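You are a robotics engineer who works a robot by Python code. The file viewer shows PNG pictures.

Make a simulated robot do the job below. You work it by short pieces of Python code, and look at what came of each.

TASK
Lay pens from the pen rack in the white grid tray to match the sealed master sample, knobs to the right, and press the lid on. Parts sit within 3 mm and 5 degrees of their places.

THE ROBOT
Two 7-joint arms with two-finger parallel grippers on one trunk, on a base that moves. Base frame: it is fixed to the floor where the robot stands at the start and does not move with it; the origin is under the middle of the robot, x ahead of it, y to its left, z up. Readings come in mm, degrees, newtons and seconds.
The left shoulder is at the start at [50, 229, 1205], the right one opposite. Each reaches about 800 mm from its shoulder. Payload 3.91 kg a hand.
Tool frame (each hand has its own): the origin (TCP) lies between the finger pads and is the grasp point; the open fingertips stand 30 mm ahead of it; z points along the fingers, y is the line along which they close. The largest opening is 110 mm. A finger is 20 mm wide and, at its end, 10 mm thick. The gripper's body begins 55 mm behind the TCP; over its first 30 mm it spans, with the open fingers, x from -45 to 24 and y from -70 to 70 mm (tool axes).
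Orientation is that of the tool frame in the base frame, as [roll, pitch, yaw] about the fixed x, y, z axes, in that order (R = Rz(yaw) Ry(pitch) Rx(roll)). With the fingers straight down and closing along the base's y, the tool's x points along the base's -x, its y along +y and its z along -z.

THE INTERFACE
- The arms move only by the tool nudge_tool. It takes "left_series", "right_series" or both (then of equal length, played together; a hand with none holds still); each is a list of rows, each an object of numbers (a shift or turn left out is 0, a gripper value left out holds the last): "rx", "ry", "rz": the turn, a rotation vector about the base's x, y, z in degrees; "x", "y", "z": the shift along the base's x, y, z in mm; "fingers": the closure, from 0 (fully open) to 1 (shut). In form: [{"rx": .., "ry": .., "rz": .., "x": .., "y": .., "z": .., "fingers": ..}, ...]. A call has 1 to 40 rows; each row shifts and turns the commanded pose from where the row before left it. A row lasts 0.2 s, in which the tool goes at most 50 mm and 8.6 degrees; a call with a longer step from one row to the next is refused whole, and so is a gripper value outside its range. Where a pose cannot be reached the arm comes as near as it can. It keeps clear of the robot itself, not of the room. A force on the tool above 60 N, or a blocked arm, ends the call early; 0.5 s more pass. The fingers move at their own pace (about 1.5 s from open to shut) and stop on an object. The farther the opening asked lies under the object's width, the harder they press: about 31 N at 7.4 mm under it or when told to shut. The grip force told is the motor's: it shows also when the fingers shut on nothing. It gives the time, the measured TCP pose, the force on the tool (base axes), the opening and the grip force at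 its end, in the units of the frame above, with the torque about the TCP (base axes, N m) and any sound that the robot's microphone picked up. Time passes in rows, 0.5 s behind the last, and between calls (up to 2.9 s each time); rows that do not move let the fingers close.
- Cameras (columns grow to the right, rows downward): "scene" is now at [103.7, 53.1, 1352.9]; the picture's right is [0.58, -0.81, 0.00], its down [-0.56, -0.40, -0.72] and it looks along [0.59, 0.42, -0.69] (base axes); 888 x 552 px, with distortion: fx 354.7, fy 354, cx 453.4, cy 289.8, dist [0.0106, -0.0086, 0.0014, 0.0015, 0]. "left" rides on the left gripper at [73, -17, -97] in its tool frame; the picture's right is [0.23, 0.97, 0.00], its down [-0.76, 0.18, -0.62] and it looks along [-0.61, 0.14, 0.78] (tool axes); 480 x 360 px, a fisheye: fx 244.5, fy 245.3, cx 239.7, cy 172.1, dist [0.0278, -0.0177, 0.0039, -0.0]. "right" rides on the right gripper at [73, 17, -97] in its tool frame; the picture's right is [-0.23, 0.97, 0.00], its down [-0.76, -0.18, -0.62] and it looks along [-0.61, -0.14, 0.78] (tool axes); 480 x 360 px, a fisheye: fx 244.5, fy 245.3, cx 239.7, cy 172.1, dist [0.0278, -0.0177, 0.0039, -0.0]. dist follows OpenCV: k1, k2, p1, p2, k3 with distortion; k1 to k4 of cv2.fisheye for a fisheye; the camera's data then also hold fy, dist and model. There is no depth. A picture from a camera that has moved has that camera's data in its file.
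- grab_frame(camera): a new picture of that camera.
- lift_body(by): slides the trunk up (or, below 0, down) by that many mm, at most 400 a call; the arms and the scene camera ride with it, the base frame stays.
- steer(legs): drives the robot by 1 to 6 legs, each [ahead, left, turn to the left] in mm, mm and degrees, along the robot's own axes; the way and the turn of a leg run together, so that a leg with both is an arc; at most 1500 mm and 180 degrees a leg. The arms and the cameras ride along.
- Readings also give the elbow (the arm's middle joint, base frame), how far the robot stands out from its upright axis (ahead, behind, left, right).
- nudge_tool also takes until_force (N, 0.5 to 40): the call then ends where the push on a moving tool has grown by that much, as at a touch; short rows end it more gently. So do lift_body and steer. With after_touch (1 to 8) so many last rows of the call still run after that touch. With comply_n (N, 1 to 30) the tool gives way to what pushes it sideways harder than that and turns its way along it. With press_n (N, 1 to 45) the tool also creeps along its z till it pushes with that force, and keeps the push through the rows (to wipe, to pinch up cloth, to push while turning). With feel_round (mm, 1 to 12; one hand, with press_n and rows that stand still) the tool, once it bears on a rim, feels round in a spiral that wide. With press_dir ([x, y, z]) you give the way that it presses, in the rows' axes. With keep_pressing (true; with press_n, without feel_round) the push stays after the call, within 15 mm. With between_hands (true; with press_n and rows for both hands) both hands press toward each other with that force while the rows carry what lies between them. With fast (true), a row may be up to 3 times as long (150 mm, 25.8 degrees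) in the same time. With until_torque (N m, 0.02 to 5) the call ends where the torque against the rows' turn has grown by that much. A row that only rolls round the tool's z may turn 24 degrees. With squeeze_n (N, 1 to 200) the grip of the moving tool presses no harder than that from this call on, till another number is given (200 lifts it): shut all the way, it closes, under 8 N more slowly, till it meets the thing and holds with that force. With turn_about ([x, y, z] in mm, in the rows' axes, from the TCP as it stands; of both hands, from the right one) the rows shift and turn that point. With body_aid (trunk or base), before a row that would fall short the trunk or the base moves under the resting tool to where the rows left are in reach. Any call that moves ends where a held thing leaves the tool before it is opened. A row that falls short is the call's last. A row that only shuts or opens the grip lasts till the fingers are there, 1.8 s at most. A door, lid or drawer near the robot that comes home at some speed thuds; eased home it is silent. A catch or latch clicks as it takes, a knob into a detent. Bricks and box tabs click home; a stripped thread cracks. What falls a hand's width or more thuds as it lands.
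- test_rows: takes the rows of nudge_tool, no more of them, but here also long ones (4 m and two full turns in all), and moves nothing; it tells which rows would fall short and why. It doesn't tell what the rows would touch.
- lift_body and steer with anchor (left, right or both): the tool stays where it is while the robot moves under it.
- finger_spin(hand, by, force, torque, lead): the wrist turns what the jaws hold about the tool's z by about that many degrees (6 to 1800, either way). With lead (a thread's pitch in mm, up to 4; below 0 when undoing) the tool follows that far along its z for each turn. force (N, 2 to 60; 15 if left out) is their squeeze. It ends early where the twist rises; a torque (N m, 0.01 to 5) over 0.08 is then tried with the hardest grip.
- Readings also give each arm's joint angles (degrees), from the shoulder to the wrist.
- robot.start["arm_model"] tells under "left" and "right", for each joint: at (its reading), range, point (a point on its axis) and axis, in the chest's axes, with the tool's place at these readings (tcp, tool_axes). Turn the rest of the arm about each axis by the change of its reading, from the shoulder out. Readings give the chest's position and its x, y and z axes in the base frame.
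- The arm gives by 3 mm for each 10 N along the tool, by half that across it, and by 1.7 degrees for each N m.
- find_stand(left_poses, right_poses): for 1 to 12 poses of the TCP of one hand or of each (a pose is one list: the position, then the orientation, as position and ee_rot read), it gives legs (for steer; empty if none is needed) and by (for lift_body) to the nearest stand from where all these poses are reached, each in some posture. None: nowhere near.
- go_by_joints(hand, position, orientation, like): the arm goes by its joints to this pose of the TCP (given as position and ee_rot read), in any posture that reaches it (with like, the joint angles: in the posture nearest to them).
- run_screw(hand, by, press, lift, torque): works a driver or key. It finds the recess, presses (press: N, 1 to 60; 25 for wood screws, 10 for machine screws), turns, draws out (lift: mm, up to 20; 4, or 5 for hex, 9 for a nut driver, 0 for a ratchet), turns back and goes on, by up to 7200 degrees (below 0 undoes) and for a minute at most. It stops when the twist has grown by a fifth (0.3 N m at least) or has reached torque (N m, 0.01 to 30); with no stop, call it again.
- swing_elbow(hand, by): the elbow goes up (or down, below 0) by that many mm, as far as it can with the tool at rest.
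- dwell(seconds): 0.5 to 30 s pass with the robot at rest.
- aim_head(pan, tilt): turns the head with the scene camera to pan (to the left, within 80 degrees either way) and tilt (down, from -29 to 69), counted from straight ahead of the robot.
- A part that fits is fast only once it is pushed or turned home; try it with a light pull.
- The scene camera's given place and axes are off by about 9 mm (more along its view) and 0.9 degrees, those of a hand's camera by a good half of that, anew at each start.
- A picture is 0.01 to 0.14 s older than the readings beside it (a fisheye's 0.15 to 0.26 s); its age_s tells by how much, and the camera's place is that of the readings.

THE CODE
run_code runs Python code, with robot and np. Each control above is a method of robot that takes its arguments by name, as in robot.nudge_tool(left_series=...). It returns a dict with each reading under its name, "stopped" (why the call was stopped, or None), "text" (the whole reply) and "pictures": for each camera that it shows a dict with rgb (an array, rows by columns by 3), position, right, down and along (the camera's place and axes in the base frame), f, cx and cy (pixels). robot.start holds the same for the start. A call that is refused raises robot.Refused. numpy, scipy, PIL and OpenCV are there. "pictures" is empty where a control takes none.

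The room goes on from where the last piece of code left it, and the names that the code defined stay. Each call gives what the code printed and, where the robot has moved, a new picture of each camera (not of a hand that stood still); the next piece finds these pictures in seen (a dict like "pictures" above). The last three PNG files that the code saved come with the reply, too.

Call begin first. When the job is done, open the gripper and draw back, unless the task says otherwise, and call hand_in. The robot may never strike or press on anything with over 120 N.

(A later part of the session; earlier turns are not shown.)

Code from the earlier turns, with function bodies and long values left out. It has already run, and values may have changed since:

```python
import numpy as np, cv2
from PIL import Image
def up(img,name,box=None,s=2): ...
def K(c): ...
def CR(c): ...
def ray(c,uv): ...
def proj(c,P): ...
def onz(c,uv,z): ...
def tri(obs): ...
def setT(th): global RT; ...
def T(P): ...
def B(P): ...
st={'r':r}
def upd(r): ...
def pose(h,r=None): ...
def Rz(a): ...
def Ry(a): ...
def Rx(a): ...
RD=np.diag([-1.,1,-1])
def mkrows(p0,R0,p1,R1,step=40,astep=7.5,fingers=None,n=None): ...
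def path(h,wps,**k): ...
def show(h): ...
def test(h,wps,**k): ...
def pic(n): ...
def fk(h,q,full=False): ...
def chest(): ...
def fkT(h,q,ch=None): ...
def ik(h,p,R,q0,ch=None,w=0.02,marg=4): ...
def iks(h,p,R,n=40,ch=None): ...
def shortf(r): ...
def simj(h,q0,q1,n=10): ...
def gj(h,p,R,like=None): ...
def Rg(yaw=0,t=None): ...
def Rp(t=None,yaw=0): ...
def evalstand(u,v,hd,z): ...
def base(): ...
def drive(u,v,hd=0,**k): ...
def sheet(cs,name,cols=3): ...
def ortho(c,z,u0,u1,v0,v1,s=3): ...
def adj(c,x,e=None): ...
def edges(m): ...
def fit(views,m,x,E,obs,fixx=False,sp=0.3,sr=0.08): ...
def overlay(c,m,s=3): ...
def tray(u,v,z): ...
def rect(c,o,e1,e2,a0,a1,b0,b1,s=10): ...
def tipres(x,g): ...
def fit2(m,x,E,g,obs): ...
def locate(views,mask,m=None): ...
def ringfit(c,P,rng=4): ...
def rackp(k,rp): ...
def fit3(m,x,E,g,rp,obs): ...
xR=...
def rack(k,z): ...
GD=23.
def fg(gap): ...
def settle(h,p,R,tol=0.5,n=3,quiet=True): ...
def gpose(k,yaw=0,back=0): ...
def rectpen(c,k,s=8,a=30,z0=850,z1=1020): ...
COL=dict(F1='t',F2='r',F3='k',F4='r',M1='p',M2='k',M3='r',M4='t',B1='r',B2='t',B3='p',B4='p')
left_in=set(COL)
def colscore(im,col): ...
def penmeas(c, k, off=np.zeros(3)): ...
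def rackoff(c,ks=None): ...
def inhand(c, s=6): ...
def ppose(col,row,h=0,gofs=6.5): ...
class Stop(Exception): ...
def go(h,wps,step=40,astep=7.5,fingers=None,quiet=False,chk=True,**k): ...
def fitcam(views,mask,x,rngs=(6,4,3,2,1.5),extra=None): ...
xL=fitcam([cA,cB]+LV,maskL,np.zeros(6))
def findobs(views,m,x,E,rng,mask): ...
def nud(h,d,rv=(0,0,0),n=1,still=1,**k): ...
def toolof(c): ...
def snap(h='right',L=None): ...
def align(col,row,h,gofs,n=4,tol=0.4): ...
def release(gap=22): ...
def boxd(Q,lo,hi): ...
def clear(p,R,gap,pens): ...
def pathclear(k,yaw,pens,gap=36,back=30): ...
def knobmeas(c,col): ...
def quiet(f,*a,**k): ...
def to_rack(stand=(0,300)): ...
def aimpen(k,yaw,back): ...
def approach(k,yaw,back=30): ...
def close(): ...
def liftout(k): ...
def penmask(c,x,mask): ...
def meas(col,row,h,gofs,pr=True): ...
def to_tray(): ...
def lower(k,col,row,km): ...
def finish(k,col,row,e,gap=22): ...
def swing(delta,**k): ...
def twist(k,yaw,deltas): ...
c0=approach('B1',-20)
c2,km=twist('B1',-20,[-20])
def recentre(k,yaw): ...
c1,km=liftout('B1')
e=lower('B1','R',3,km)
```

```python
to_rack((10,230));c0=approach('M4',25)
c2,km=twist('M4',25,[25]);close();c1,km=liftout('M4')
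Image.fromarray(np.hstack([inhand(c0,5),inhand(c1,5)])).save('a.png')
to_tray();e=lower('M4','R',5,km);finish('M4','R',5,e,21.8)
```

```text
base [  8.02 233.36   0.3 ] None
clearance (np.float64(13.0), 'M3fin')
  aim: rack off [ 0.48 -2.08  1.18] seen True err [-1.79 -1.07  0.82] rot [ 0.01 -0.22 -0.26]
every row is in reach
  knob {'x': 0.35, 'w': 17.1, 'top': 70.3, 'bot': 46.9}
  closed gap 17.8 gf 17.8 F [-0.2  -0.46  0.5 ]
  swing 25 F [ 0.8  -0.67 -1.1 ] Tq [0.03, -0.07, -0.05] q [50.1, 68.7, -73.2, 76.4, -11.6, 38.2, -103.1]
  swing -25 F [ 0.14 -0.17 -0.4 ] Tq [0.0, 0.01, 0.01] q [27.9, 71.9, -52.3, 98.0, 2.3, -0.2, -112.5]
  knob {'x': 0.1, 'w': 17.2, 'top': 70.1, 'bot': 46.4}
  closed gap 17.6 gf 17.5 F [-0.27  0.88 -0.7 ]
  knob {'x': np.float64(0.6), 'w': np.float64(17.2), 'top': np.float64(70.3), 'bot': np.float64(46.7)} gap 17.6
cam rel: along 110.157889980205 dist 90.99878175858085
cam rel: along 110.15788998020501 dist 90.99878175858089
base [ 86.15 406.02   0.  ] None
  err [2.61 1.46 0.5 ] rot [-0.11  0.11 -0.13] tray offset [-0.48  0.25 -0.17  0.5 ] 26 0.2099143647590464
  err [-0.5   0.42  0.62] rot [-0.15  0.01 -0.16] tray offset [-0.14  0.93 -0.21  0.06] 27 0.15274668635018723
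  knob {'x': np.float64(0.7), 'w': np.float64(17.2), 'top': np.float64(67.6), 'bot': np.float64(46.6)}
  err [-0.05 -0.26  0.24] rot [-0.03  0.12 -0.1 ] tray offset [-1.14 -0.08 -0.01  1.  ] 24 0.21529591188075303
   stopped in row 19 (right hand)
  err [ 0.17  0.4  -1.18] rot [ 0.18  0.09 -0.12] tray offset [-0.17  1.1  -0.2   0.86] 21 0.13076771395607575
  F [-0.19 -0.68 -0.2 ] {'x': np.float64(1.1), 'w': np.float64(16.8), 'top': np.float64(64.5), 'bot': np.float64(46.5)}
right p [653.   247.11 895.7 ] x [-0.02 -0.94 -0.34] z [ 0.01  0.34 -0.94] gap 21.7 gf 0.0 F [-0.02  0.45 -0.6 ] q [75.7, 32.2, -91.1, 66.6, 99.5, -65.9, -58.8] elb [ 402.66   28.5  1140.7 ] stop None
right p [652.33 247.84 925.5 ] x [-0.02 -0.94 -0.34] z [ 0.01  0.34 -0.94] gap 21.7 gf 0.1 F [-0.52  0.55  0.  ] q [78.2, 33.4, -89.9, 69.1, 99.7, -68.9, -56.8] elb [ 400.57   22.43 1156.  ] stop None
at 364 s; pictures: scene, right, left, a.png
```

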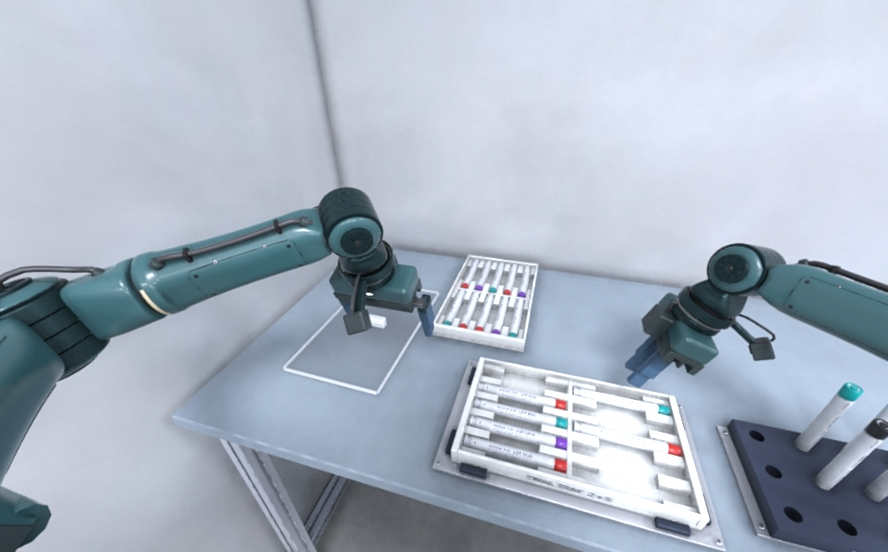

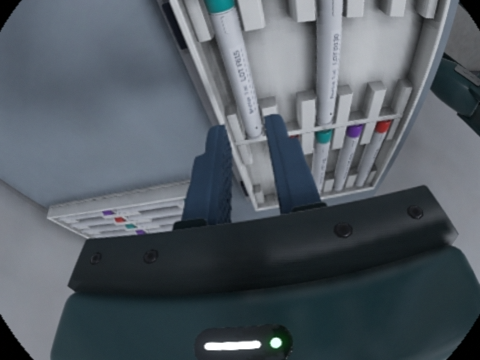

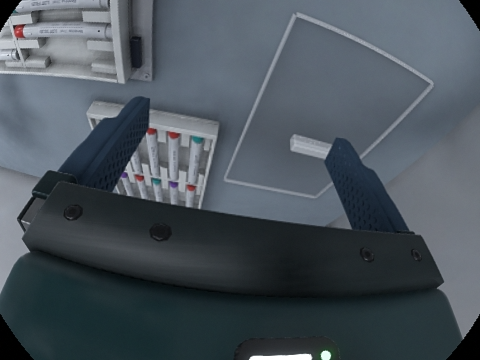

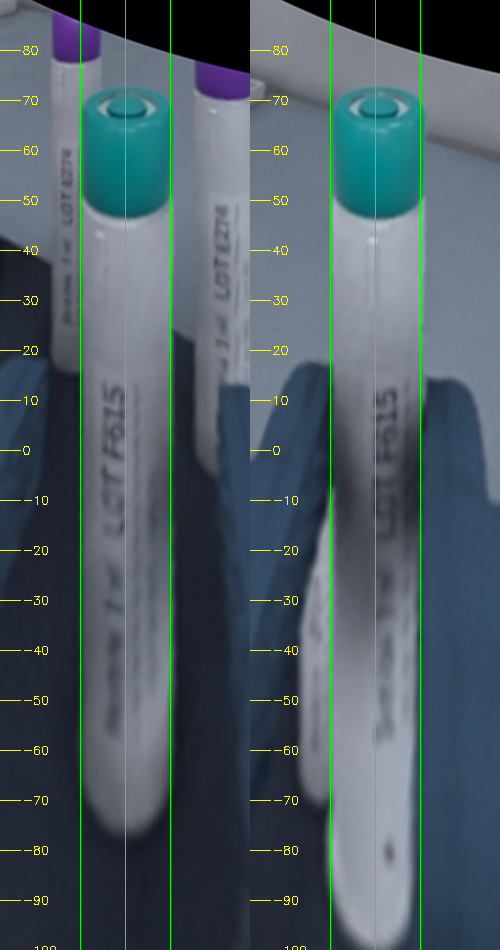

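```python
to_rack((50,200));c0=approach('B4',28)
c2,km=twist('B4',28,[28]);close();c1,km=liftout('B4')
Image.fromarray(np.hstack([inhand(c0,5),inhand(c1,5)])).save('a.png')
to_tray();e=lower('B4','L',5,km);finish('B4','L',5,e,21.8)
```

```text
base [ 53.44 189.62   0.3 ] None
clearance (np.float64(13.9), 'B3fin')
  aim: rack off [-0.95 -1.72  0.11] seen True err [ 1.82 -1.14 -0.84] rot [-0.34  0.22  0.01]
every row is in reach
  knob {'x': -0.45, 'w': 18.1, 'top': 71.5, 'bot': 45.0}
  knob {'x': -0.4, 'w': 18.0, 'top': 71.5, 'bot': 45.1}
  knob {'x': 0.65, 'w': 18.1, 'top': 72.1, 'bot': 45.6}
  closed gap 17.5 gf 18.2 F [ 0.88 -0.49 -0.1 ]
  swing 28 F [ 0.49 -0.87 -0.2 ] Tq [-0.12, -0.05, -0.06] q [72.0, 63.1, -101.2, 74.1, 1.8, 39.1, -110.8]
  swing -28 F [ 1.04  1.4  -0.1 ] Tq [-0.02, 0.02, -0.01] q [39.7, 67.9, -63.4, 98.3, 17.5, -3.7, -127.1]
  knob {'x': 1.85, 'w': 18.1, 'top': 71.4, 'bot': 44.7}
  knob {'x': 0.95, 'w': 18.1, 'top': 71.3, 'bot': 44.6}
  closed gap 17.4 gf 17.5 F [0.37 0.6  0.3 ]
  knob {'x': np.float64(0.05), 'w': np.float64(18.1), 'top': np.float64(71.4), 'bot': np.float64(44.9)} gap 17.4
cam rel: along 110.15788998020498 dist 90.99878175858085
cam rel: along 110.15788998020508 dist 90.99878175858089
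base [ 82.75 404.23   0.1 ] None
  err [1.94 0.05 0.47] rot [ 0.09  0.01 -0.24] tray offset [ 0.54 -0.41 -0.2   0.76] 19 0.15679174277704194
  err [-0.37  0.72 -0.7 ] rot [ 0.05  0.02 -0.14] tray offset [ 0.15  0.3  -0.11  0.66] 21 0.1875043342684817
  knob {'x': np.float64(0.5), 'w': np.float64(18.4), 'top': np.float64(69.4), 'bot': np.float64(44.8)}
  err [ 0.18  0.74 -0.77] rot [0.1  0.   0.02] tray offset [ 0.84 -0.82  0.05 -2.8 ] 24 0.10150420121708613
  err [-0.26 -0.22  0.24] rot [ 0.04 -0.06  0.03] tray offset [-0.06  0.96  0.07 -0.61] 20 0.1260289053416172
   stopped in row 20 (right hand)
  err [ 0.57  0.09 -0.5 ] rot [ 0.02 -0.03 -0.1 ] tray offset [ 1.13  2.05 -0.08  0.02] 17 0.15787388299156244
  F [0.71 0.13 0.7 ] {'x': np.float64(1.05), 'w': np.float64(18.7), 'top': np.float64(66.9), 'bot': np.float64(44.8)}
right p [654.71 405.03 894.1 ] x [-0.02 -0.94 -0.34] z [ 0.01  0.34 -0.94] gap 21.7 gf 0.0 F [ 1.02 -0.66  0.4 ] q [76.7, 9.7, -92.3, 54.1, 97.0, -64.6, -47.9] elb [ 435.4   143.16 1134.8 ] stop None
right p [654.9  403.96 925.4 ] x [-0.02 -0.94 -0.34] z [ 0.01  0.34 -0.94] gap 21.7 gf 0.1 F [ 0.13  0.05 -0.5 ] q [79.3, 11.1, -91.0, 57.1, 97.1, -67.2, -45.8] elb [ 437.6   132.93 1150.9 ] stop None
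at 418 s; pictures: scene, right, left, a.png
```

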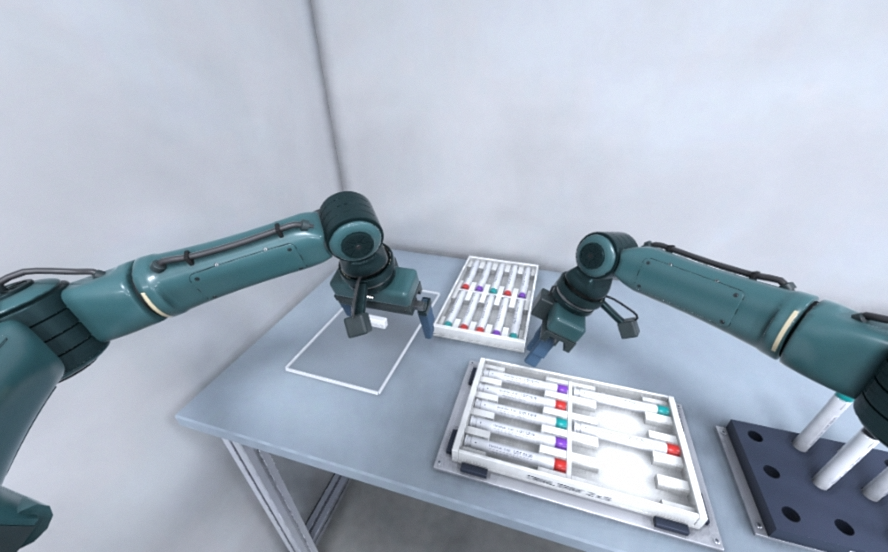

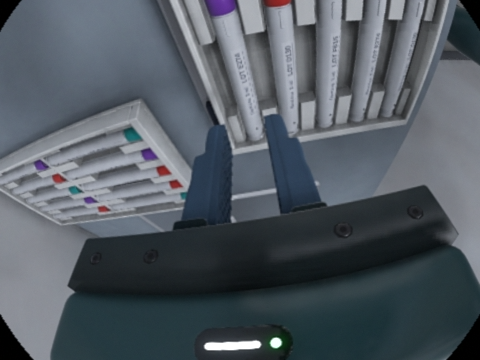

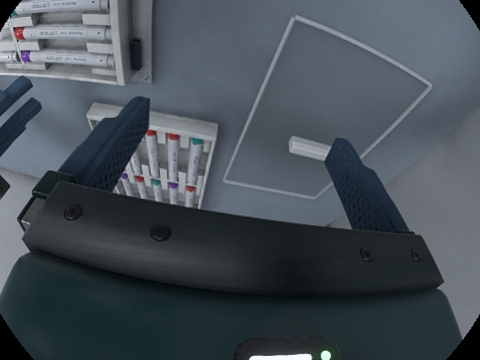

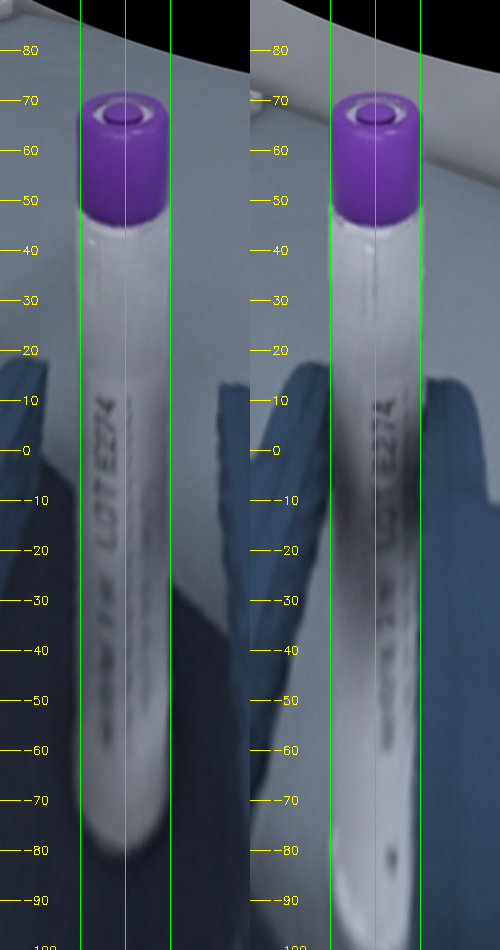

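```python
pens=set(left_in);print(pens)
for k in['B3','M3','B2']:
    print(k,{y:(lambda a:(float(a[0]),a[1]))(pathclear(k,y,pens)) for y in(60,66,72,78,84,90,96,102,110)});pens.discard(k)
ch=(np.array([60,30,1205.]),np.eye(3))
for k,y in[('B3',72),('B3',96),('M3',72),('M3',96),('B2',80),('B2',106)]:
    for dz in(0,160):
        p,R=gpose(k,y);q,e=ik('right',p+[0,0,dz],R,[70,50,-100,75,0,60,-110],ch);print(k,y,dz,np.round(q),round(e,1),fkT('right',q,ch)[2][3])
to_rack((55,30))
```

```text
{'B3', 'M3', 'B2', 'M2', 'F3'}
B3 {60: (5.2, 'M3fin'), 66: (7.9, 'M3fin'), 72: (10.1, 'M3fin'), 78: (11.7, 'M3fin'), 84: (12.6, 'M3fin'), 90: (12.9, 'M3fin'), 96: (12.6, 'M3fin'), 102: (11.8, 'M3fin'), 110: (11.9, 'M3fin')}
M3 {60: (5.2, 'F3fin'), 66: (7.9, 'F3fin'), 72: (10.1, 'F3fin'), 78: (11.7, 'F3fin'), 84: (12.6, 'F3fin'), 90: (12.9, 'F3fin'), 96: (12.6, 'F3fin'), 102: (11.8, 'F3fin'), 110: (11.9, 'F3fin')}
B2 {60: (-7.6, 'F3back'), 66: (3.3, 'F3back'), 72: (10.1, 'M2fin'), 78: (11.7, 'M2fin'), 84: (12.6, 'M2fin'), 90: (12.9, 'M2fin'), 96: (12.6, 'M2fin'), 102: (11.8, 'M2fin'), 110: (11.9, 'M2fin')}
B3 72 0 [  75.   42. -104.   78.   -3.   30. -106.] 0.0 [ 343.82 -392.36 1138.44]
B3 72 160 [ 101.   47. -113.   90.   -7.   29.  -84.] 0.0 [ 332.95 -412.12 1241.88]
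B3 96 0 [  76.   27. -104.   47.   -8.   69. -109.] 0.0 [ 384.41 -323.45 1129.51]
B3 96 160 [  93.   35. -104.   62.  -10.   67.  -92.] 0.0 [ 374.67 -361.25 1215.65]
M3 72 0 [  74.   50. -104.   94.   -4.   22. -108.] 0.0 [ 314.52 -423.91 1141.17]
M3 72 160 [ 107.   54. -118.  105.   -7.   22.  -85.] 0.0 [ 302.26 -438.33 1252.4 ]
M3 96 0 [  76.   39. -105.   70.  -10.   56. -108.] 0.0 [ 355.19 -378.44 1140.43]
M3 96 160 [  95.   45. -105.   82.  -12.   57.  -90.] 0.0 [ 341.38 -405.63 1220.95]
B2 80 0 [  76.   32. -105.   70.   -5.   36. -104.] 0.0 [ 373.74 -347.27 1134.68]
B2 80 160 [  99.   37. -110.   82.   -6.   35.  -85.] 0.0 [ 366.82 -370.78 1237.01]
B2 106 0 [  74.    8. -106.   20.   -8.   85. -111.] 0.1 [ 405.85 -223.73 1113.64]
B2 106 160 [  92.   21. -104.   46.   -8.   78.  -95.] 0.0 [ 406.7  -290.85 1209.28]
base [59.75 21.56  0.5 ] None
at 424 s; pictures: scene, right, left
```

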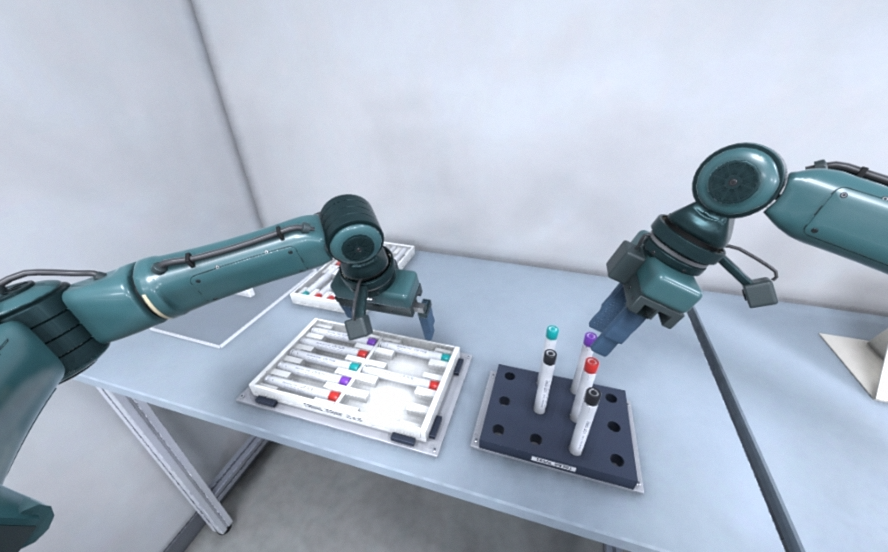

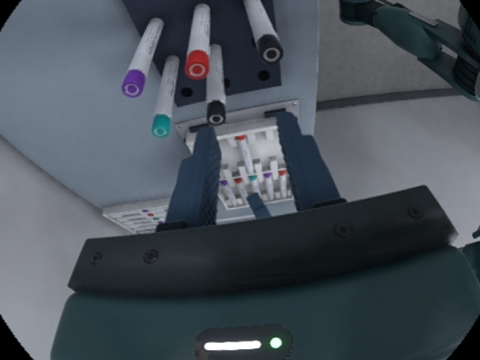

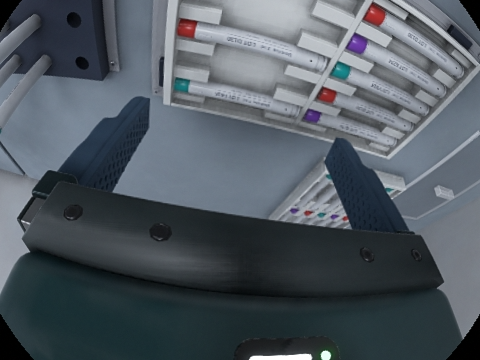

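```python
def liftout(k):
    r=nud('right',(0,0,40),n=8,still=0,until_force=10)
    if r['stopped']: show('right');raise Stop('pull')
    left_in.discard(k)
    p,R=pose('right');go('right',[((p[0],p[1],1135),None)],quiet=True)
    c=snap();km=knobmeas(c,COL[k]);print('  knob',km,'gap',st['r']['right_finger_gap']);return c,km
def to_tray():
    b=base();go('right',[((490+b[0],230+b[1]-300,1130),Rp())],quiet=True)
    drive(85,400)
c0=approach('B3',72)
c2,km=twist('B3',72,[24,24,24])
Image.fromarray(np.hstack([inhand(c0,5),inhand(c2,5)])).save('a.png')
```

```text
clearance (np.float64(10.1), 'M3fin')
Traceback (most recent call last):
  File "code51", line 11, in <module>
    c0=approach('B3',72)
  File "code42", line 20, in approach
    go('right',[(hi,R)],quiet=True,fingers=fg(36))
    ~~^^^^^^^^^^^^^^^^^^^^^^^^^^^^^^^^^^^^^^^^^^^^
  File "code33", line 6, in go
    if 'every row is in reach' not in t: raise Stop(t)
                                         ^^^^^^^^^^^^^
Stop: right hand would fall short: row 2 (row 2: joint 7 at its end (1 is at the shoulder); short by 16.0 mm and 31.0 degrees; another posture of the arm reaches the last pose; with body_aid the robot looks for a place from which the rows are in reach)
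at 424 s; pictures: scene
```

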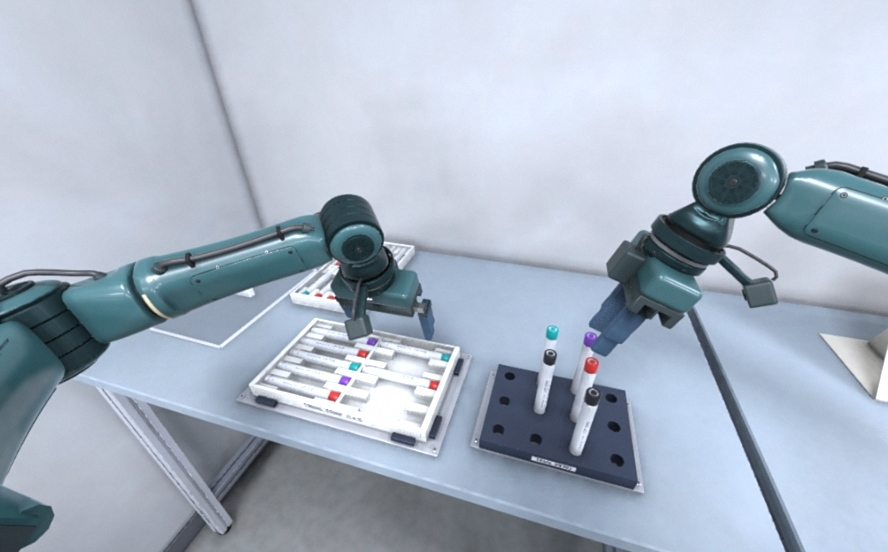

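```python
p,R=gpose('B3',72,30);hi=np.array([p[0],p[1],1135])
for via in[[((600,-60,1135),Rg(0))],[((600,-60,1135),Rg(20))],[((600,-60,1135),Rg(-10)),((610,-80,1135),Rg(0,10)),((610,-80,1135),Rg(50,10))]]:
    test('right',via+[(hi,R),(p,R),gpose('B3',72),gpose('B3',96)])
show('right')
```

```text
every row is in reach
every row is in reach
every row is in reach
right p [ 545.3   -47.47 1098.4 ] x [-0.   -0.94 -0.35] z [ 0.    0.35 -0.94] gap 35.8 gf 0.1 F [-0.08 -0.18 -0.3 ] q [93.8, 33.9, -83.4, 92.7, 103.9, -81.0, -30.1] elb [ 376.86 -357.85 1229.  ] stop None
at 424 s; pictures: scene
```

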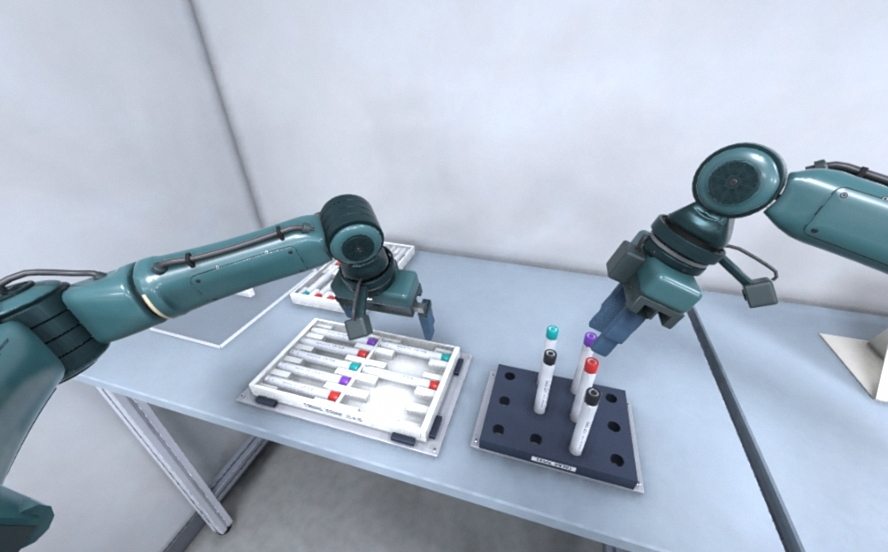

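```python
def via_front(): go('right',[((600,-60,1135),Rg(0))],quiet=True)
via_front()
c0=approach('B3',72);show('right')
c2,km=twist('B3',72,[24,24,24])
Image.fromarray(np.hstack([inhand(c0,5),inhand(c2,5)])).save('a.png')
```

```text
clearance (np.float64(10.1), 'M3fin')
  aim: rack off [ 1.05 -1.54  0.49] seen True err [ 0.79 -2.33 -1.45] rot [ 0.03 -0.07 -0.04]
right p [625.98 -70.56 945.  ] x [0.11 0.32 0.94] z [ 0.31  0.89 -0.34] gap 35.8 gf 0.0 F [ 0.18 -0.08  0.2 ] q [81.4, 40.0, -114.1, 77.9, 12.4, 29.5, -116.4] elb [ 356.2  -389.33 1162.3 ] stop None
every row is in reach
  knob {'x': -0.1, 'w': 18.2, 'top': 72.4, 'bot': 45.7}
  closed gap 17.9 gf 17.3 F [0.47 0.34 0.6 ]
  swing 24 F [ 0.63 -0.06  2.6 ] Tq [0.09, -0.01, 0.0] q [81.9, 25.4, -120.1, 47.6, 7.5, 67.6, -114.5]
  swing -24 F [-0.17  0.62  0.6 ] Tq [0.0, 0.03, -0.03] q [81.6, 39.8, -114.8, 77.7, 13.5, 30.0, -117.4]
every row is in reach
  knob {'x': -0.55, 'w': 17.9, 'top': 72.5, 'bot': 46.2}
  knob {'x': 1.2, 'w': 18.2, 'top': 71.8, 'bot': 45.0}
  closed gap 17.5 gf 18.1 F [ 0.13  0.05 -0.3 ]
  swing 24 F [ 1.67 -0.18 -0.7 ] Tq [0.02, -0.09, -0.05] q [80.5, 25.5, -117.9, 47.0, 5.1, 67.6, -114.2]
  swing -24 F [ 0.31 -0.79  0.4 ] Tq [0.02, 0.0, 0.01] q [81.7, 40.3, -114.5, 78.6, 13.6, 29.3, -117.5]
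every row is in reach
  knob {'x': 1.95, 'w': 18.1, 'top': 71.2, 'bot': 44.4}
  knob {'x': 0.5, 'w': 18.2, 'top': 71.3, 'bot': 44.5}
  closed gap 17.6 gf 17.4 F [-0.18  0.08 -1.  ]
  swing 24 F [1.73 0.23 2.7 ] Tq [0.08, -0.01, -0.01] q [80.3, 25.5, -117.5, 46.8, 5.3, 67.7, -114.2]
  swing -24 F [ 0.48 -0.65  0.5 ] Tq [0.0, 0.01, -0.03] q [82.7, 40.2, -115.4, 78.8, 14.5, 29.4, -117.8]
  knob {'x': -0.3, 'w': 18.0, 'top': 71.8, 'bot': 45.3}
cam rel: along 110.15788998020504 dist 90.99878175858085
cam rel: along 110.15788998020493 dist 90.99878175858096
at 458 s; pictures: scene, right, a.png
```

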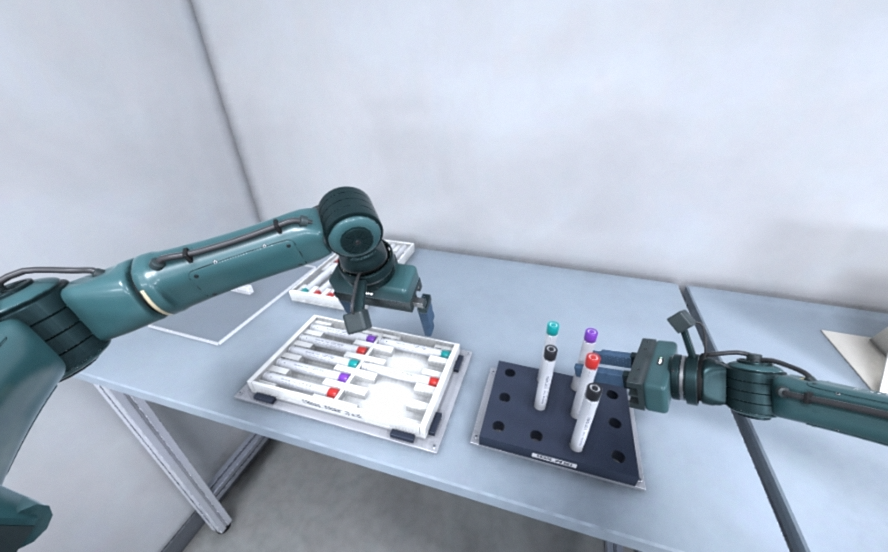

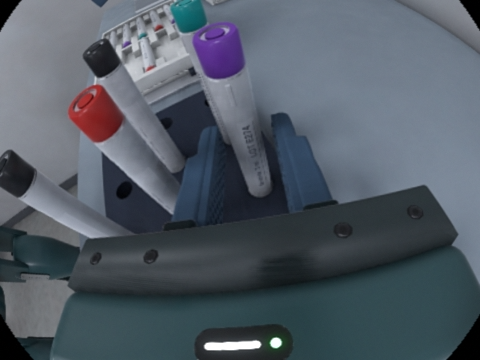

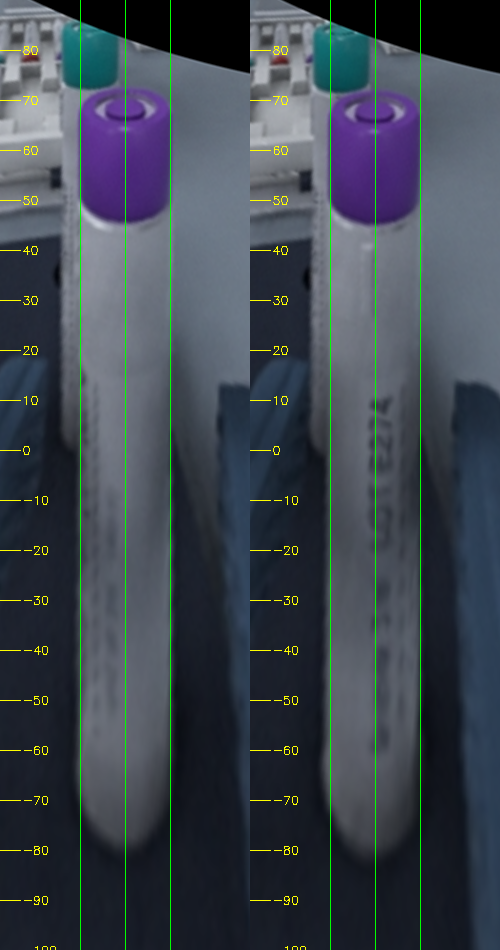

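```python
close();c1,km=liftout('B3');via_front()
to_tray();e=lower('B3','R',4,km);finish('B3','R',4,e)
```

```text
closed gap 17.6 gf 17.3 F [-0.55  0.24 -0.7 ]
  knob {'x': np.float64(0.5), 'w': np.float64(18.0), 'top': np.float64(71.7), 'bot': np.float64(45.2)} gap 17.6
base [ 82.98 394.97  -0.1 ] None
  err [ 0.7   2.32 -0.74] rot [-0.12 -0.42  0.01] tray offset [0.21 1.22 0.04 0.11] 29 0.13687994580287152
  err [ 0.9  -0.43 -0.76] rot [0.07 0.05 0.01] tray offset [ 1.52  1.83 -0.03  0.08] 28 0.10660986006755967
  err [-0.21 -0.02  0.03] rot [0.15 0.16 0.09] tray offset [ 1.03  0.45  0.09 -0.34] 29 0.09888306692348303
  knob {'x': np.float64(0.9), 'w': np.float64(18.2), 'top': np.float64(71.1), 'bot': np.float64(45.1)}
  err [ 0.04  0.55 -0.13] rot [ 0.12  0.01 -0.04] tray offset [0.09 1.56 0.01 0.09] 26 0.17024337465436018
   stopped in row 20 (right hand)
  err [-0.33  0.97 -1.  ] rot [0.2  0.04 0.03] tray offset [0.97 3.4  0.15 0.98] 18 0.26508880196138096
  F [-1.12 -0.06  0.9 ] {'x': np.float64(1.1), 'w': np.float64(18.4), 'top': np.float64(63.7), 'bot': np.float64(45.1)}
right p [617.77 245.09 894.2 ] x [-0.02 -0.94 -0.34] z [ 0.01  0.34 -0.94] gap 21.4 gf 0.1 F [-0.02  1.21  0.6 ] q [73.3, 36.4, -88.5, 77.3, 94.4, -66.0, -51.9] elb [ 383.85   -0.72 1136.3 ] stop None
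right p [618.32 245.62 924.9 ] x [-0.02 -0.94 -0.34] z [ 0.01  0.34 -0.94] gap 21.4 gf 0.0 F [-0.88 -0.27  0.  ] q [75.7, 37.6, -87.1, 79.8, 95.1, -69.0, -50.0] elb [ 384.6    -8.02 1146.9 ] stop None
at 490 s; pictures: scene, right, left
```

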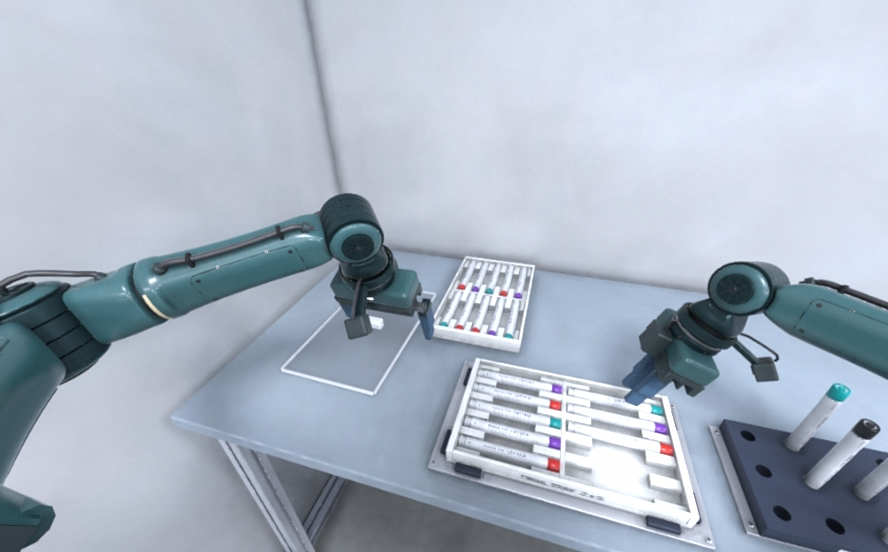

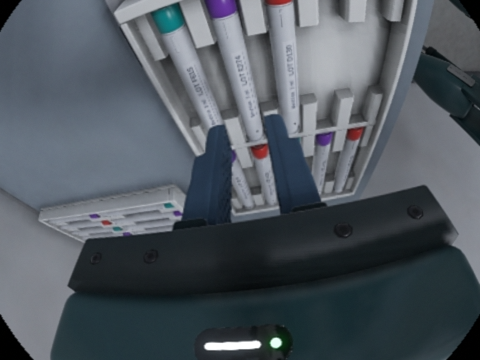

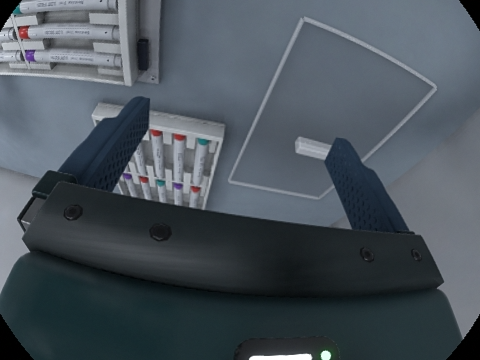

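```python
to_rack((55,35));via_front()
c0=approach('M3',72)
c2,km=twist('M3',72,[24,24,24]);close();c1,km=liftout('M3');via_front()
Image.fromarray(np.hstack([inhand(c0,5),inhand(c1,5)])).save('a.png')
to_tray();e=lower('M3','R',2,km);finish('M3','R',2,e)
```

```text
base [61.26 40.32  0.3 ] None
clearance (np.float64(10.1), 'F3fin')
  aim: rack off [-0.89 -2.4   0.35] seen True err [ 1.12 -0.63  0.05] rot [ 0.05 -0.18  0.11]
every row is in reach
  knob {'x': -0.25, 'w': 17.3, 'top': 72.9, 'bot': 47.4}
  closed gap 17.7 gf 17.8 F [-0.03 -0.31 -0.2 ]
  swing 24 F [ 1.08 -0.03 -0.5 ] Tq [0.0, -0.04, -0.04] q [84.7, 37.7, -120.7, 69.5, 4.6, 58.1, -117.5]
  swing -24 F [-0.26  0.66 -0.5 ] Tq [0.0, -0.02, 0.04] q [81.0, 50.4, -113.9, 93.4, 10.8, 24.1, -119.9]
every row is in reach
  knob {'x': 0.25, 'w': 17.5, 'top': 72.2, 'bot': 46.3}
  closed gap 17.8 gf 17.7 F [0.03 0.31 0.  ]
  swing 24 F [ 2.13 -0.38  2.4 ] Tq [0.01, 0.02, -0.03] q [84.8, 37.7, -120.9, 69.5, 5.0, 58.2, -117.9]
  swing -24 F [-0.18 -0.91 -0.7 ] Tq [0.0, 0.01, 0.02] q [80.8, 50.5, -113.9, 93.4, 11.4, 24.2, -120.7]
every row is in reach
  knob {'x': 0.55, 'w': 17.3, 'top': 73.2, 'bot': 47.7}
  closed gap 17.6 gf 18.0 F [ 0.65 -0.5   0.1 ]
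  swing 24 F [-0.18  0.08  0.1 ] Tq [0.01, -0.02, -0.01] q [85.1, 37.8, -120.9, 69.8, 5.0, 58.2, -117.5]
  swing -24 F [ 0.52 -0.55  0.4 ] Tq [0.0, 0.01, 0.02] q [82.3, 50.3, -115.4, 93.7, 13.4, 24.1, -121.6]
  knob {'x': 0.0, 'w': 17.6, 'top': 72.7, 'bot': 46.9}
  closed gap 17.7 gf 17.5 F [-0.37  0.16  1.  ]
  knob {'x': np.float64(0.3), 'w': np.float64(17.6), 'top': np.float64(72.8), 'bot': np.float64(46.9)} gap 17.7
cam rel: along 110.15788998020513 dist 90.99878175858088
cam rel: along 110.15788998020508 dist 90.9987817585809
base [ 80.07 399.83   0.1 ] None
  err [ 1.72  0.26 -0.57] rot [0.26 0.28 0.06] tray offset [ 1.38  2.08 -0.01  0.18] 20 0.1254553584293277
  err [-0.48 -0.32  0.31] rot [0.36 0.15 0.05] tray offset [-0.56  0.81 -0.   -0.47] 21 0.12551182627528795
  knob {'x': np.float64(0.9), 'w': np.float64(17.8), 'top': np.float64(70.5), 'bot': np.float64(46.9)}
  err [-0.45 -0.31 -0.97] rot [0.35 0.19 0.02] tray offset [ 0.99  2.36 -0.   -0.82] 19 0.19533767583524417
  err [-0.59 -0.29 -1.02] rot [-0.17  0.02  0.01] tray offset [ 1.53  1.28 -0.07 -0.63] 18 0.1376950427906714
  err [0.88 0.07 0.21] rot [-0.22  0.07  0.01] tray offset [ 0.82  2.02 -0.01  0.11] 20 0.10635384936210304
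  err [-0.12  0.03  0.21] rot [-0.2   0.04  0.03] tray offset [ 1.17  1.69 -0.06  0.56] 20 0.15701474728052914
   stopped in row 19 (right hand)
  err [-0.25  0.28 -1.29] rot [-0.09  0.1  -0.03] tray offset [ 0.32  0.87 -0.01  0.16] 17 0.18967980288132266
  F [ 0.33 -0.25  0.8 ] {'x': np.float64(0.85), 'w': np.float64(17.7), 'top': np.float64(65.3), 'bot': np.float64(46.8)}
right p [545.58 247.59 895.  ] x [-0.02 -0.94 -0.34] z [ 0.01  0.34 -0.94] gap 21.8 gf 0.1 F [-0.34  0.47 -0.8 ] q [79.8, 46.6, -99.0, 97.8, 94.0, -59.0, -40.7] elb [ 357.89  -37.85 1155.1 ] stop None
right p [544.16 248.86 925.1 ] x [-0.02 -0.94 -0.34] z [ 0.01  0.34 -0.94] gap 21.8 gf 0.1 F [ 0.37  0.6  -0.2 ] q [82.5, 47.7, -97.1, 100.0, 95.6, -62.5, -39.3] elb [ 357.64  -41.44 1167.6 ] stop None
at 561 s; pictures: scene, right, left, a.png
```

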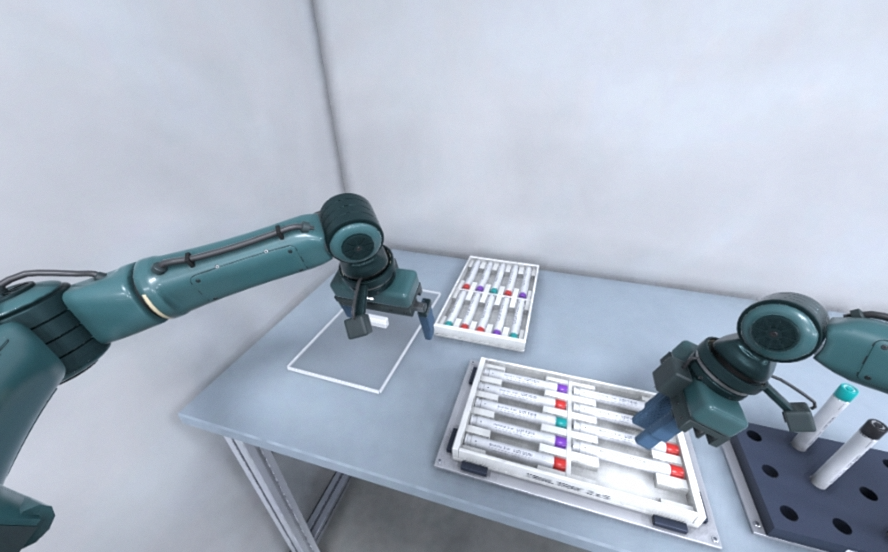

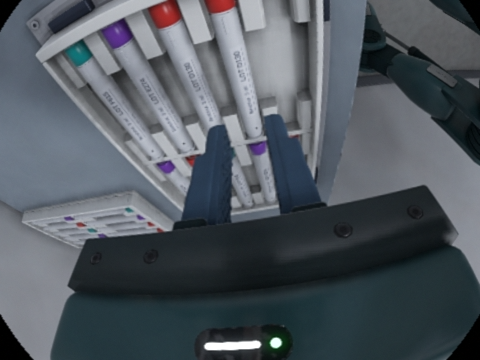

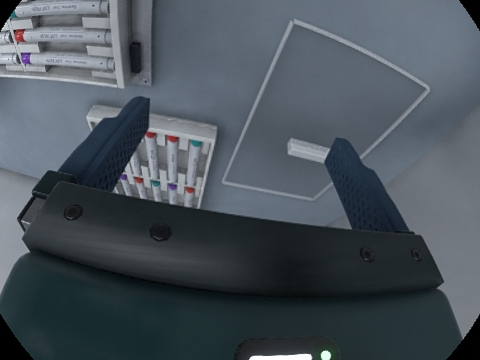

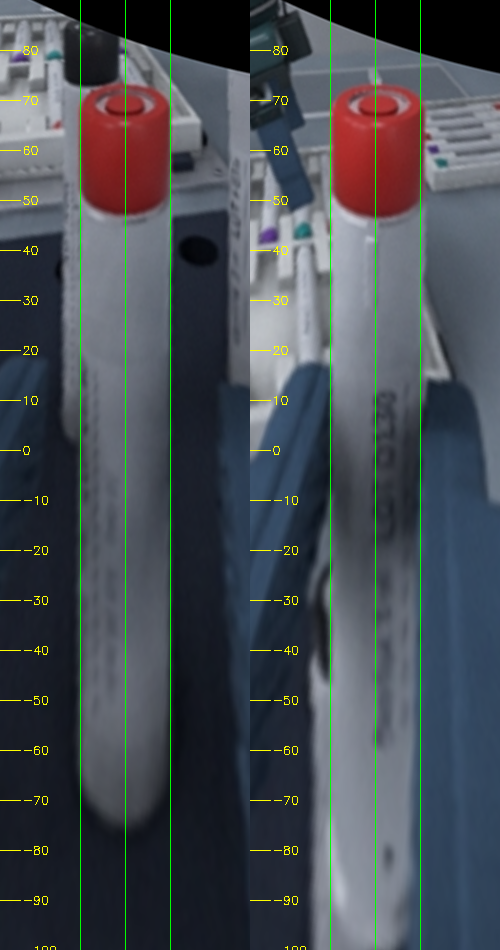

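```python
to_rack((58,60));via_front()
c0=approach('B2',78)
c2,km=twist('B2',78,[19.5]*4);close();c1,km=liftout('B2');via_front()
Image.fromarray(np.hstack([inhand(c0,5),inhand(c1,5)])).save('a.png')
to_tray();e=lower('B2','R',1,km);finish('B2','R',1,e,21.8)
```

```text
base [59.97 53.42  1.1 ] None
clearance (np.float64(11.7), 'M2fin')
  aim: rack off [-0.82 -0.61  0.73] seen True err [ 0.45  0.29 -1.83] rot [-0.07  0.06  0.04]
every row is in reach
  knob {'x': 0.9, 'w': 17.4, 'top': 71.7, 'bot': 46.1}
  closed gap 17.5 gf 18.3 F [ 0.08 -0.58 -0.1 ]
  swing 19.5 F [ 0.76 -0.    0.6 ] Tq [0.0, 0.01, 0.05] q [80.1, 23.7, -116.5, 46.8, 4.0, 67.0, -113.2]
  swing -19.5 F [-0.18  0.08  0.  ] Tq [0.01, -0.01, -0.02] q [80.8, 36.5, -113.0, 73.2, 7.4, 35.8, -113.0]
every row is in reach
  knob {'x': -0.8, 'w': 17.2, 'top': 71.7, 'bot': 46.5}
  knob {'x': 0.35, 'w': 17.1, 'top': 70.4, 'bot': 46.7}
  closed gap 17.5 gf 18.1 F [0.53 0.21 1.4 ]
  swing 19.5 F [ 0.08 -1.56  1.2 ] Tq [0.06, -0.06, -0.04] q [79.1, 23.8, -115.4, 46.6, 2.8, 66.6, -113.3]
  swing -19.5 F [ 0.43  0.25 -0.4 ] Tq [0.0, -0.01, -0.02] q [79.4, 36.6, -111.7, 73.1, 6.1, 35.3, -112.8]
every row is in reach
  knob {'x': 0.5, 'w': 17.2, 'top': 70.6, 'bot': 46.7}
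  closed gap 17.4 gf 18.0 F [0.75 0.98 0.3 ]
  swing 19.5 F [ 1.   -0.22  0.5 ] Tq [0.04, -0.13, -0.05] q [79.4, 24.0, -115.3, 46.9, 2.9, 66.8, -113.1]
  swing -19.5 F [-0.18  0.08  0.2 ] Tq [0.02, -0.01, -0.02] q [81.2, 36.4, -113.9, 73.5, 8.7, 35.6, -113.9]
every row is in reach
  knob {'x': 0.35, 'w': 17.5, 'top': 69.8, 'bot': 45.5}
  closed gap 17.7 gf 17.8 F [ 0.34 -0.47  0.1 ]
  swing 19.5 F [ 0.39 -1.37  3.  ] Tq [-0.05, -0.08, -0.04] q [79.7, 24.0, -115.4, 47.2, 2.8, 66.6, -112.9]
  swing -19.5 F [ 0.72 -0.1  -0.5 ] Tq [-0.04, 0.01, -0.04] q [79.9, 36.2, -112.9, 72.8, 7.6, 35.5, -113.8]
  knob {'x': -0.1, 'w': 17.6, 'top': 71.7, 'bot': 46.3}
  closed gap 17.5 gf 18.1 F [-0.   -0.76 -0.9 ]
  knob {'x': np.float64(0.25), 'w': np.float64(17.5), 'top': np.float64(70.3), 'bot': np.float64(46.2)} gap 17.5
cam rel: along 110.15788998020516 dist 90.99878175858079
cam rel: along 110.15788998020518 dist 90.99878175858088
base [ 90.11 408.12   0.7 ] None
  err [ 3.7   0.01 -1.49] rot [-0.07  0.28  0.26] tray offset [ 0.14  1.43  0.06 -0.02] 13 0.02176091422689342
  err [ 0.84  0.06 -0.22] rot [-0.12  0.35  0.23] tray offset [0.01 0.4  0.04 0.78] 13 0.06397102495071032
  err [-1.23 -0.03 -0.42] rot [ 0.01 -0.25 -0.18] tray offset [-0.29  1.34  0.03  0.03] 14 0.09045304165956143
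  err [ 0.14  0.28 -0.52] rot [ 0.07 -0.31 -0.29] tray offset [ 0.77  0.39 -0.07 -0.39] 12 0.04218179338064208
  knob {'x': np.float64(1.0), 'w': np.float64(17.4), 'top': np.float64(67.1), 'bot': np.float64(46.3)}
  err [ 0.    0.09 -0.01] rot [ 0.01 -0.16 -0.27] tray offset [-0.13  0.96  0.01 -0.32] 13 0.06621866667548515
   stopped in row 18 (right hand)
  err [ 0.16  0.24 -1.04] rot [ 0.09 -0.11 -0.09] tray offset [0.58 1.78 0.15 0.61] 9 0.057809268912902396
  F [-0.62 -0.17  0.8 ] {'x': np.float64(0.85), 'w': np.float64(16.9), 'top': np.float64(64.4), 'bot': np.float64(46.3)}
right p [508.16 248.81 894.7 ] x [-0.02 -0.94 -0.34] z [ 0.    0.34 -0.94] gap 21.7 gf 0.0 F [-0.1   0.26 -0.1 ] q [82.9, 52.0, -104.8, 108.8, 90.5, -55.6, -34.5] elb [ 346.39  -53.02 1169.  ] stop None
right p [509.98 248.23 925.9 ] x [-0.02 -0.94 -0.34] z [ 0.    0.34 -0.94] gap 21.7 gf 0.1 F [0.25 0.33 1.5 ] q [85.7, 53.5, -102.6, 111.0, 92.9, -59.3, -33.8] elb [ 342.32  -54.09 1180.3 ] stop None
at 637 s; pictures: scene, right, left, a.png
```

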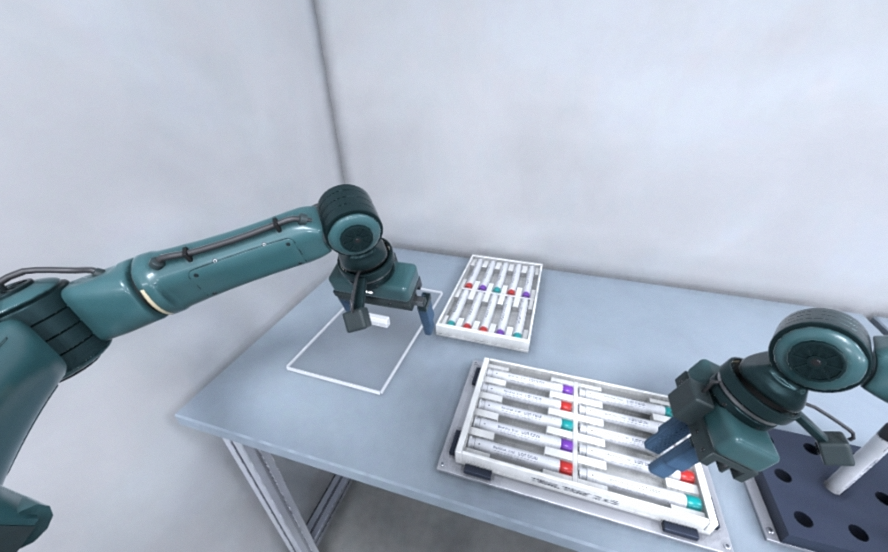

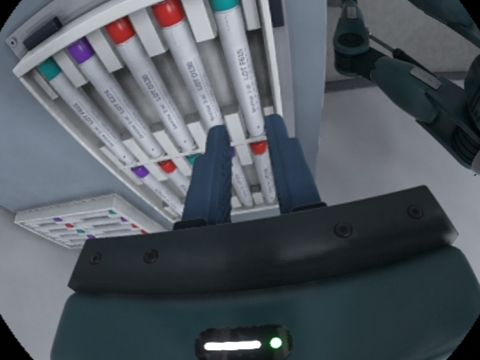

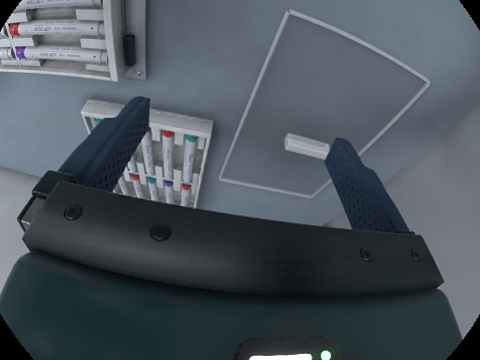

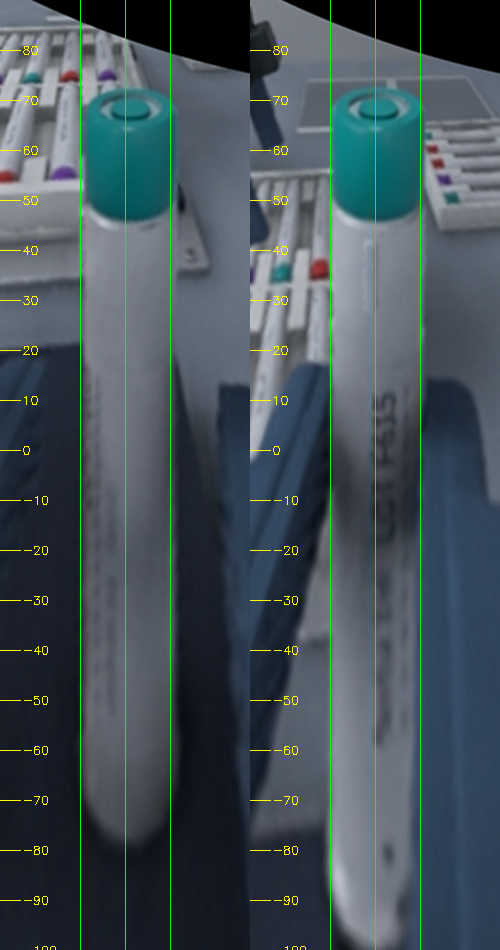

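```python
go('right',[((560,300,1030),Rz(40)@RD),((555,335,1040),Rz(-10)@RD)],fingers=0);upd(robot.dwell(seconds=1));cF=snap()
go('right',[((520,130,1120),RD)])
go('left',[((740,540,1080),Ry(-10)@RD)]);upd(robot.dwell(seconds=.5));cS=snap('left')
a=ortho(adj(cF,xR),877,470,700,160,525,3)
b=ortho(adj(cS,xL),873,720,1085,405,635,3)
b=np.ascontiguousarray(np.rot90(b))
print(a.shape,b.shape)
Image.fromarray(np.vstack([a,cv2.resize(b,(a.shape[1],a.shape[0]))])).save('a.png')
```

```text
right p [ 552.91  334.68 1040.8 ] x [-0.98  0.18  0.  ] z [-0. -0. -1.] gap 110.1 gf 0.1 F [ 0.48 -0.65  0.2 ] q [105.1, 25.6, -103.9, 95.3, 103.1, -81.8, 77.9] elb [ 419.54   66.31 1267.7 ] stop None
right p [ 519.59  129.89 1121.5 ] x [-1.    0.01  0.  ] z [ 0.  0. -1.] gap 110.1 gf 0.0 F [0.29 0.42 0.1 ] q [115.7, 59.6, -102.6, 107.0, 105.1, -95.5, 47.6] elb [ 303.06  -75.18 1278.1 ] stop None
left p [ 737.21  540.36 1079.1 ] x [-0.98  0.   -0.18] z [ 0.18 -0.   -0.98] gap 109.6 gf 0.1 F [-0.43 -0.25 -0.2 ] q [88.4, 10.4, -69.6, 45.0, 69.1, -94.2, 30.9] elb [ 442.02  679.28 1204.1 ] stop None
(690, 1095, 3) (690, 1095, 3)
at 645 s; pictures: scene, right, left, a.png
```

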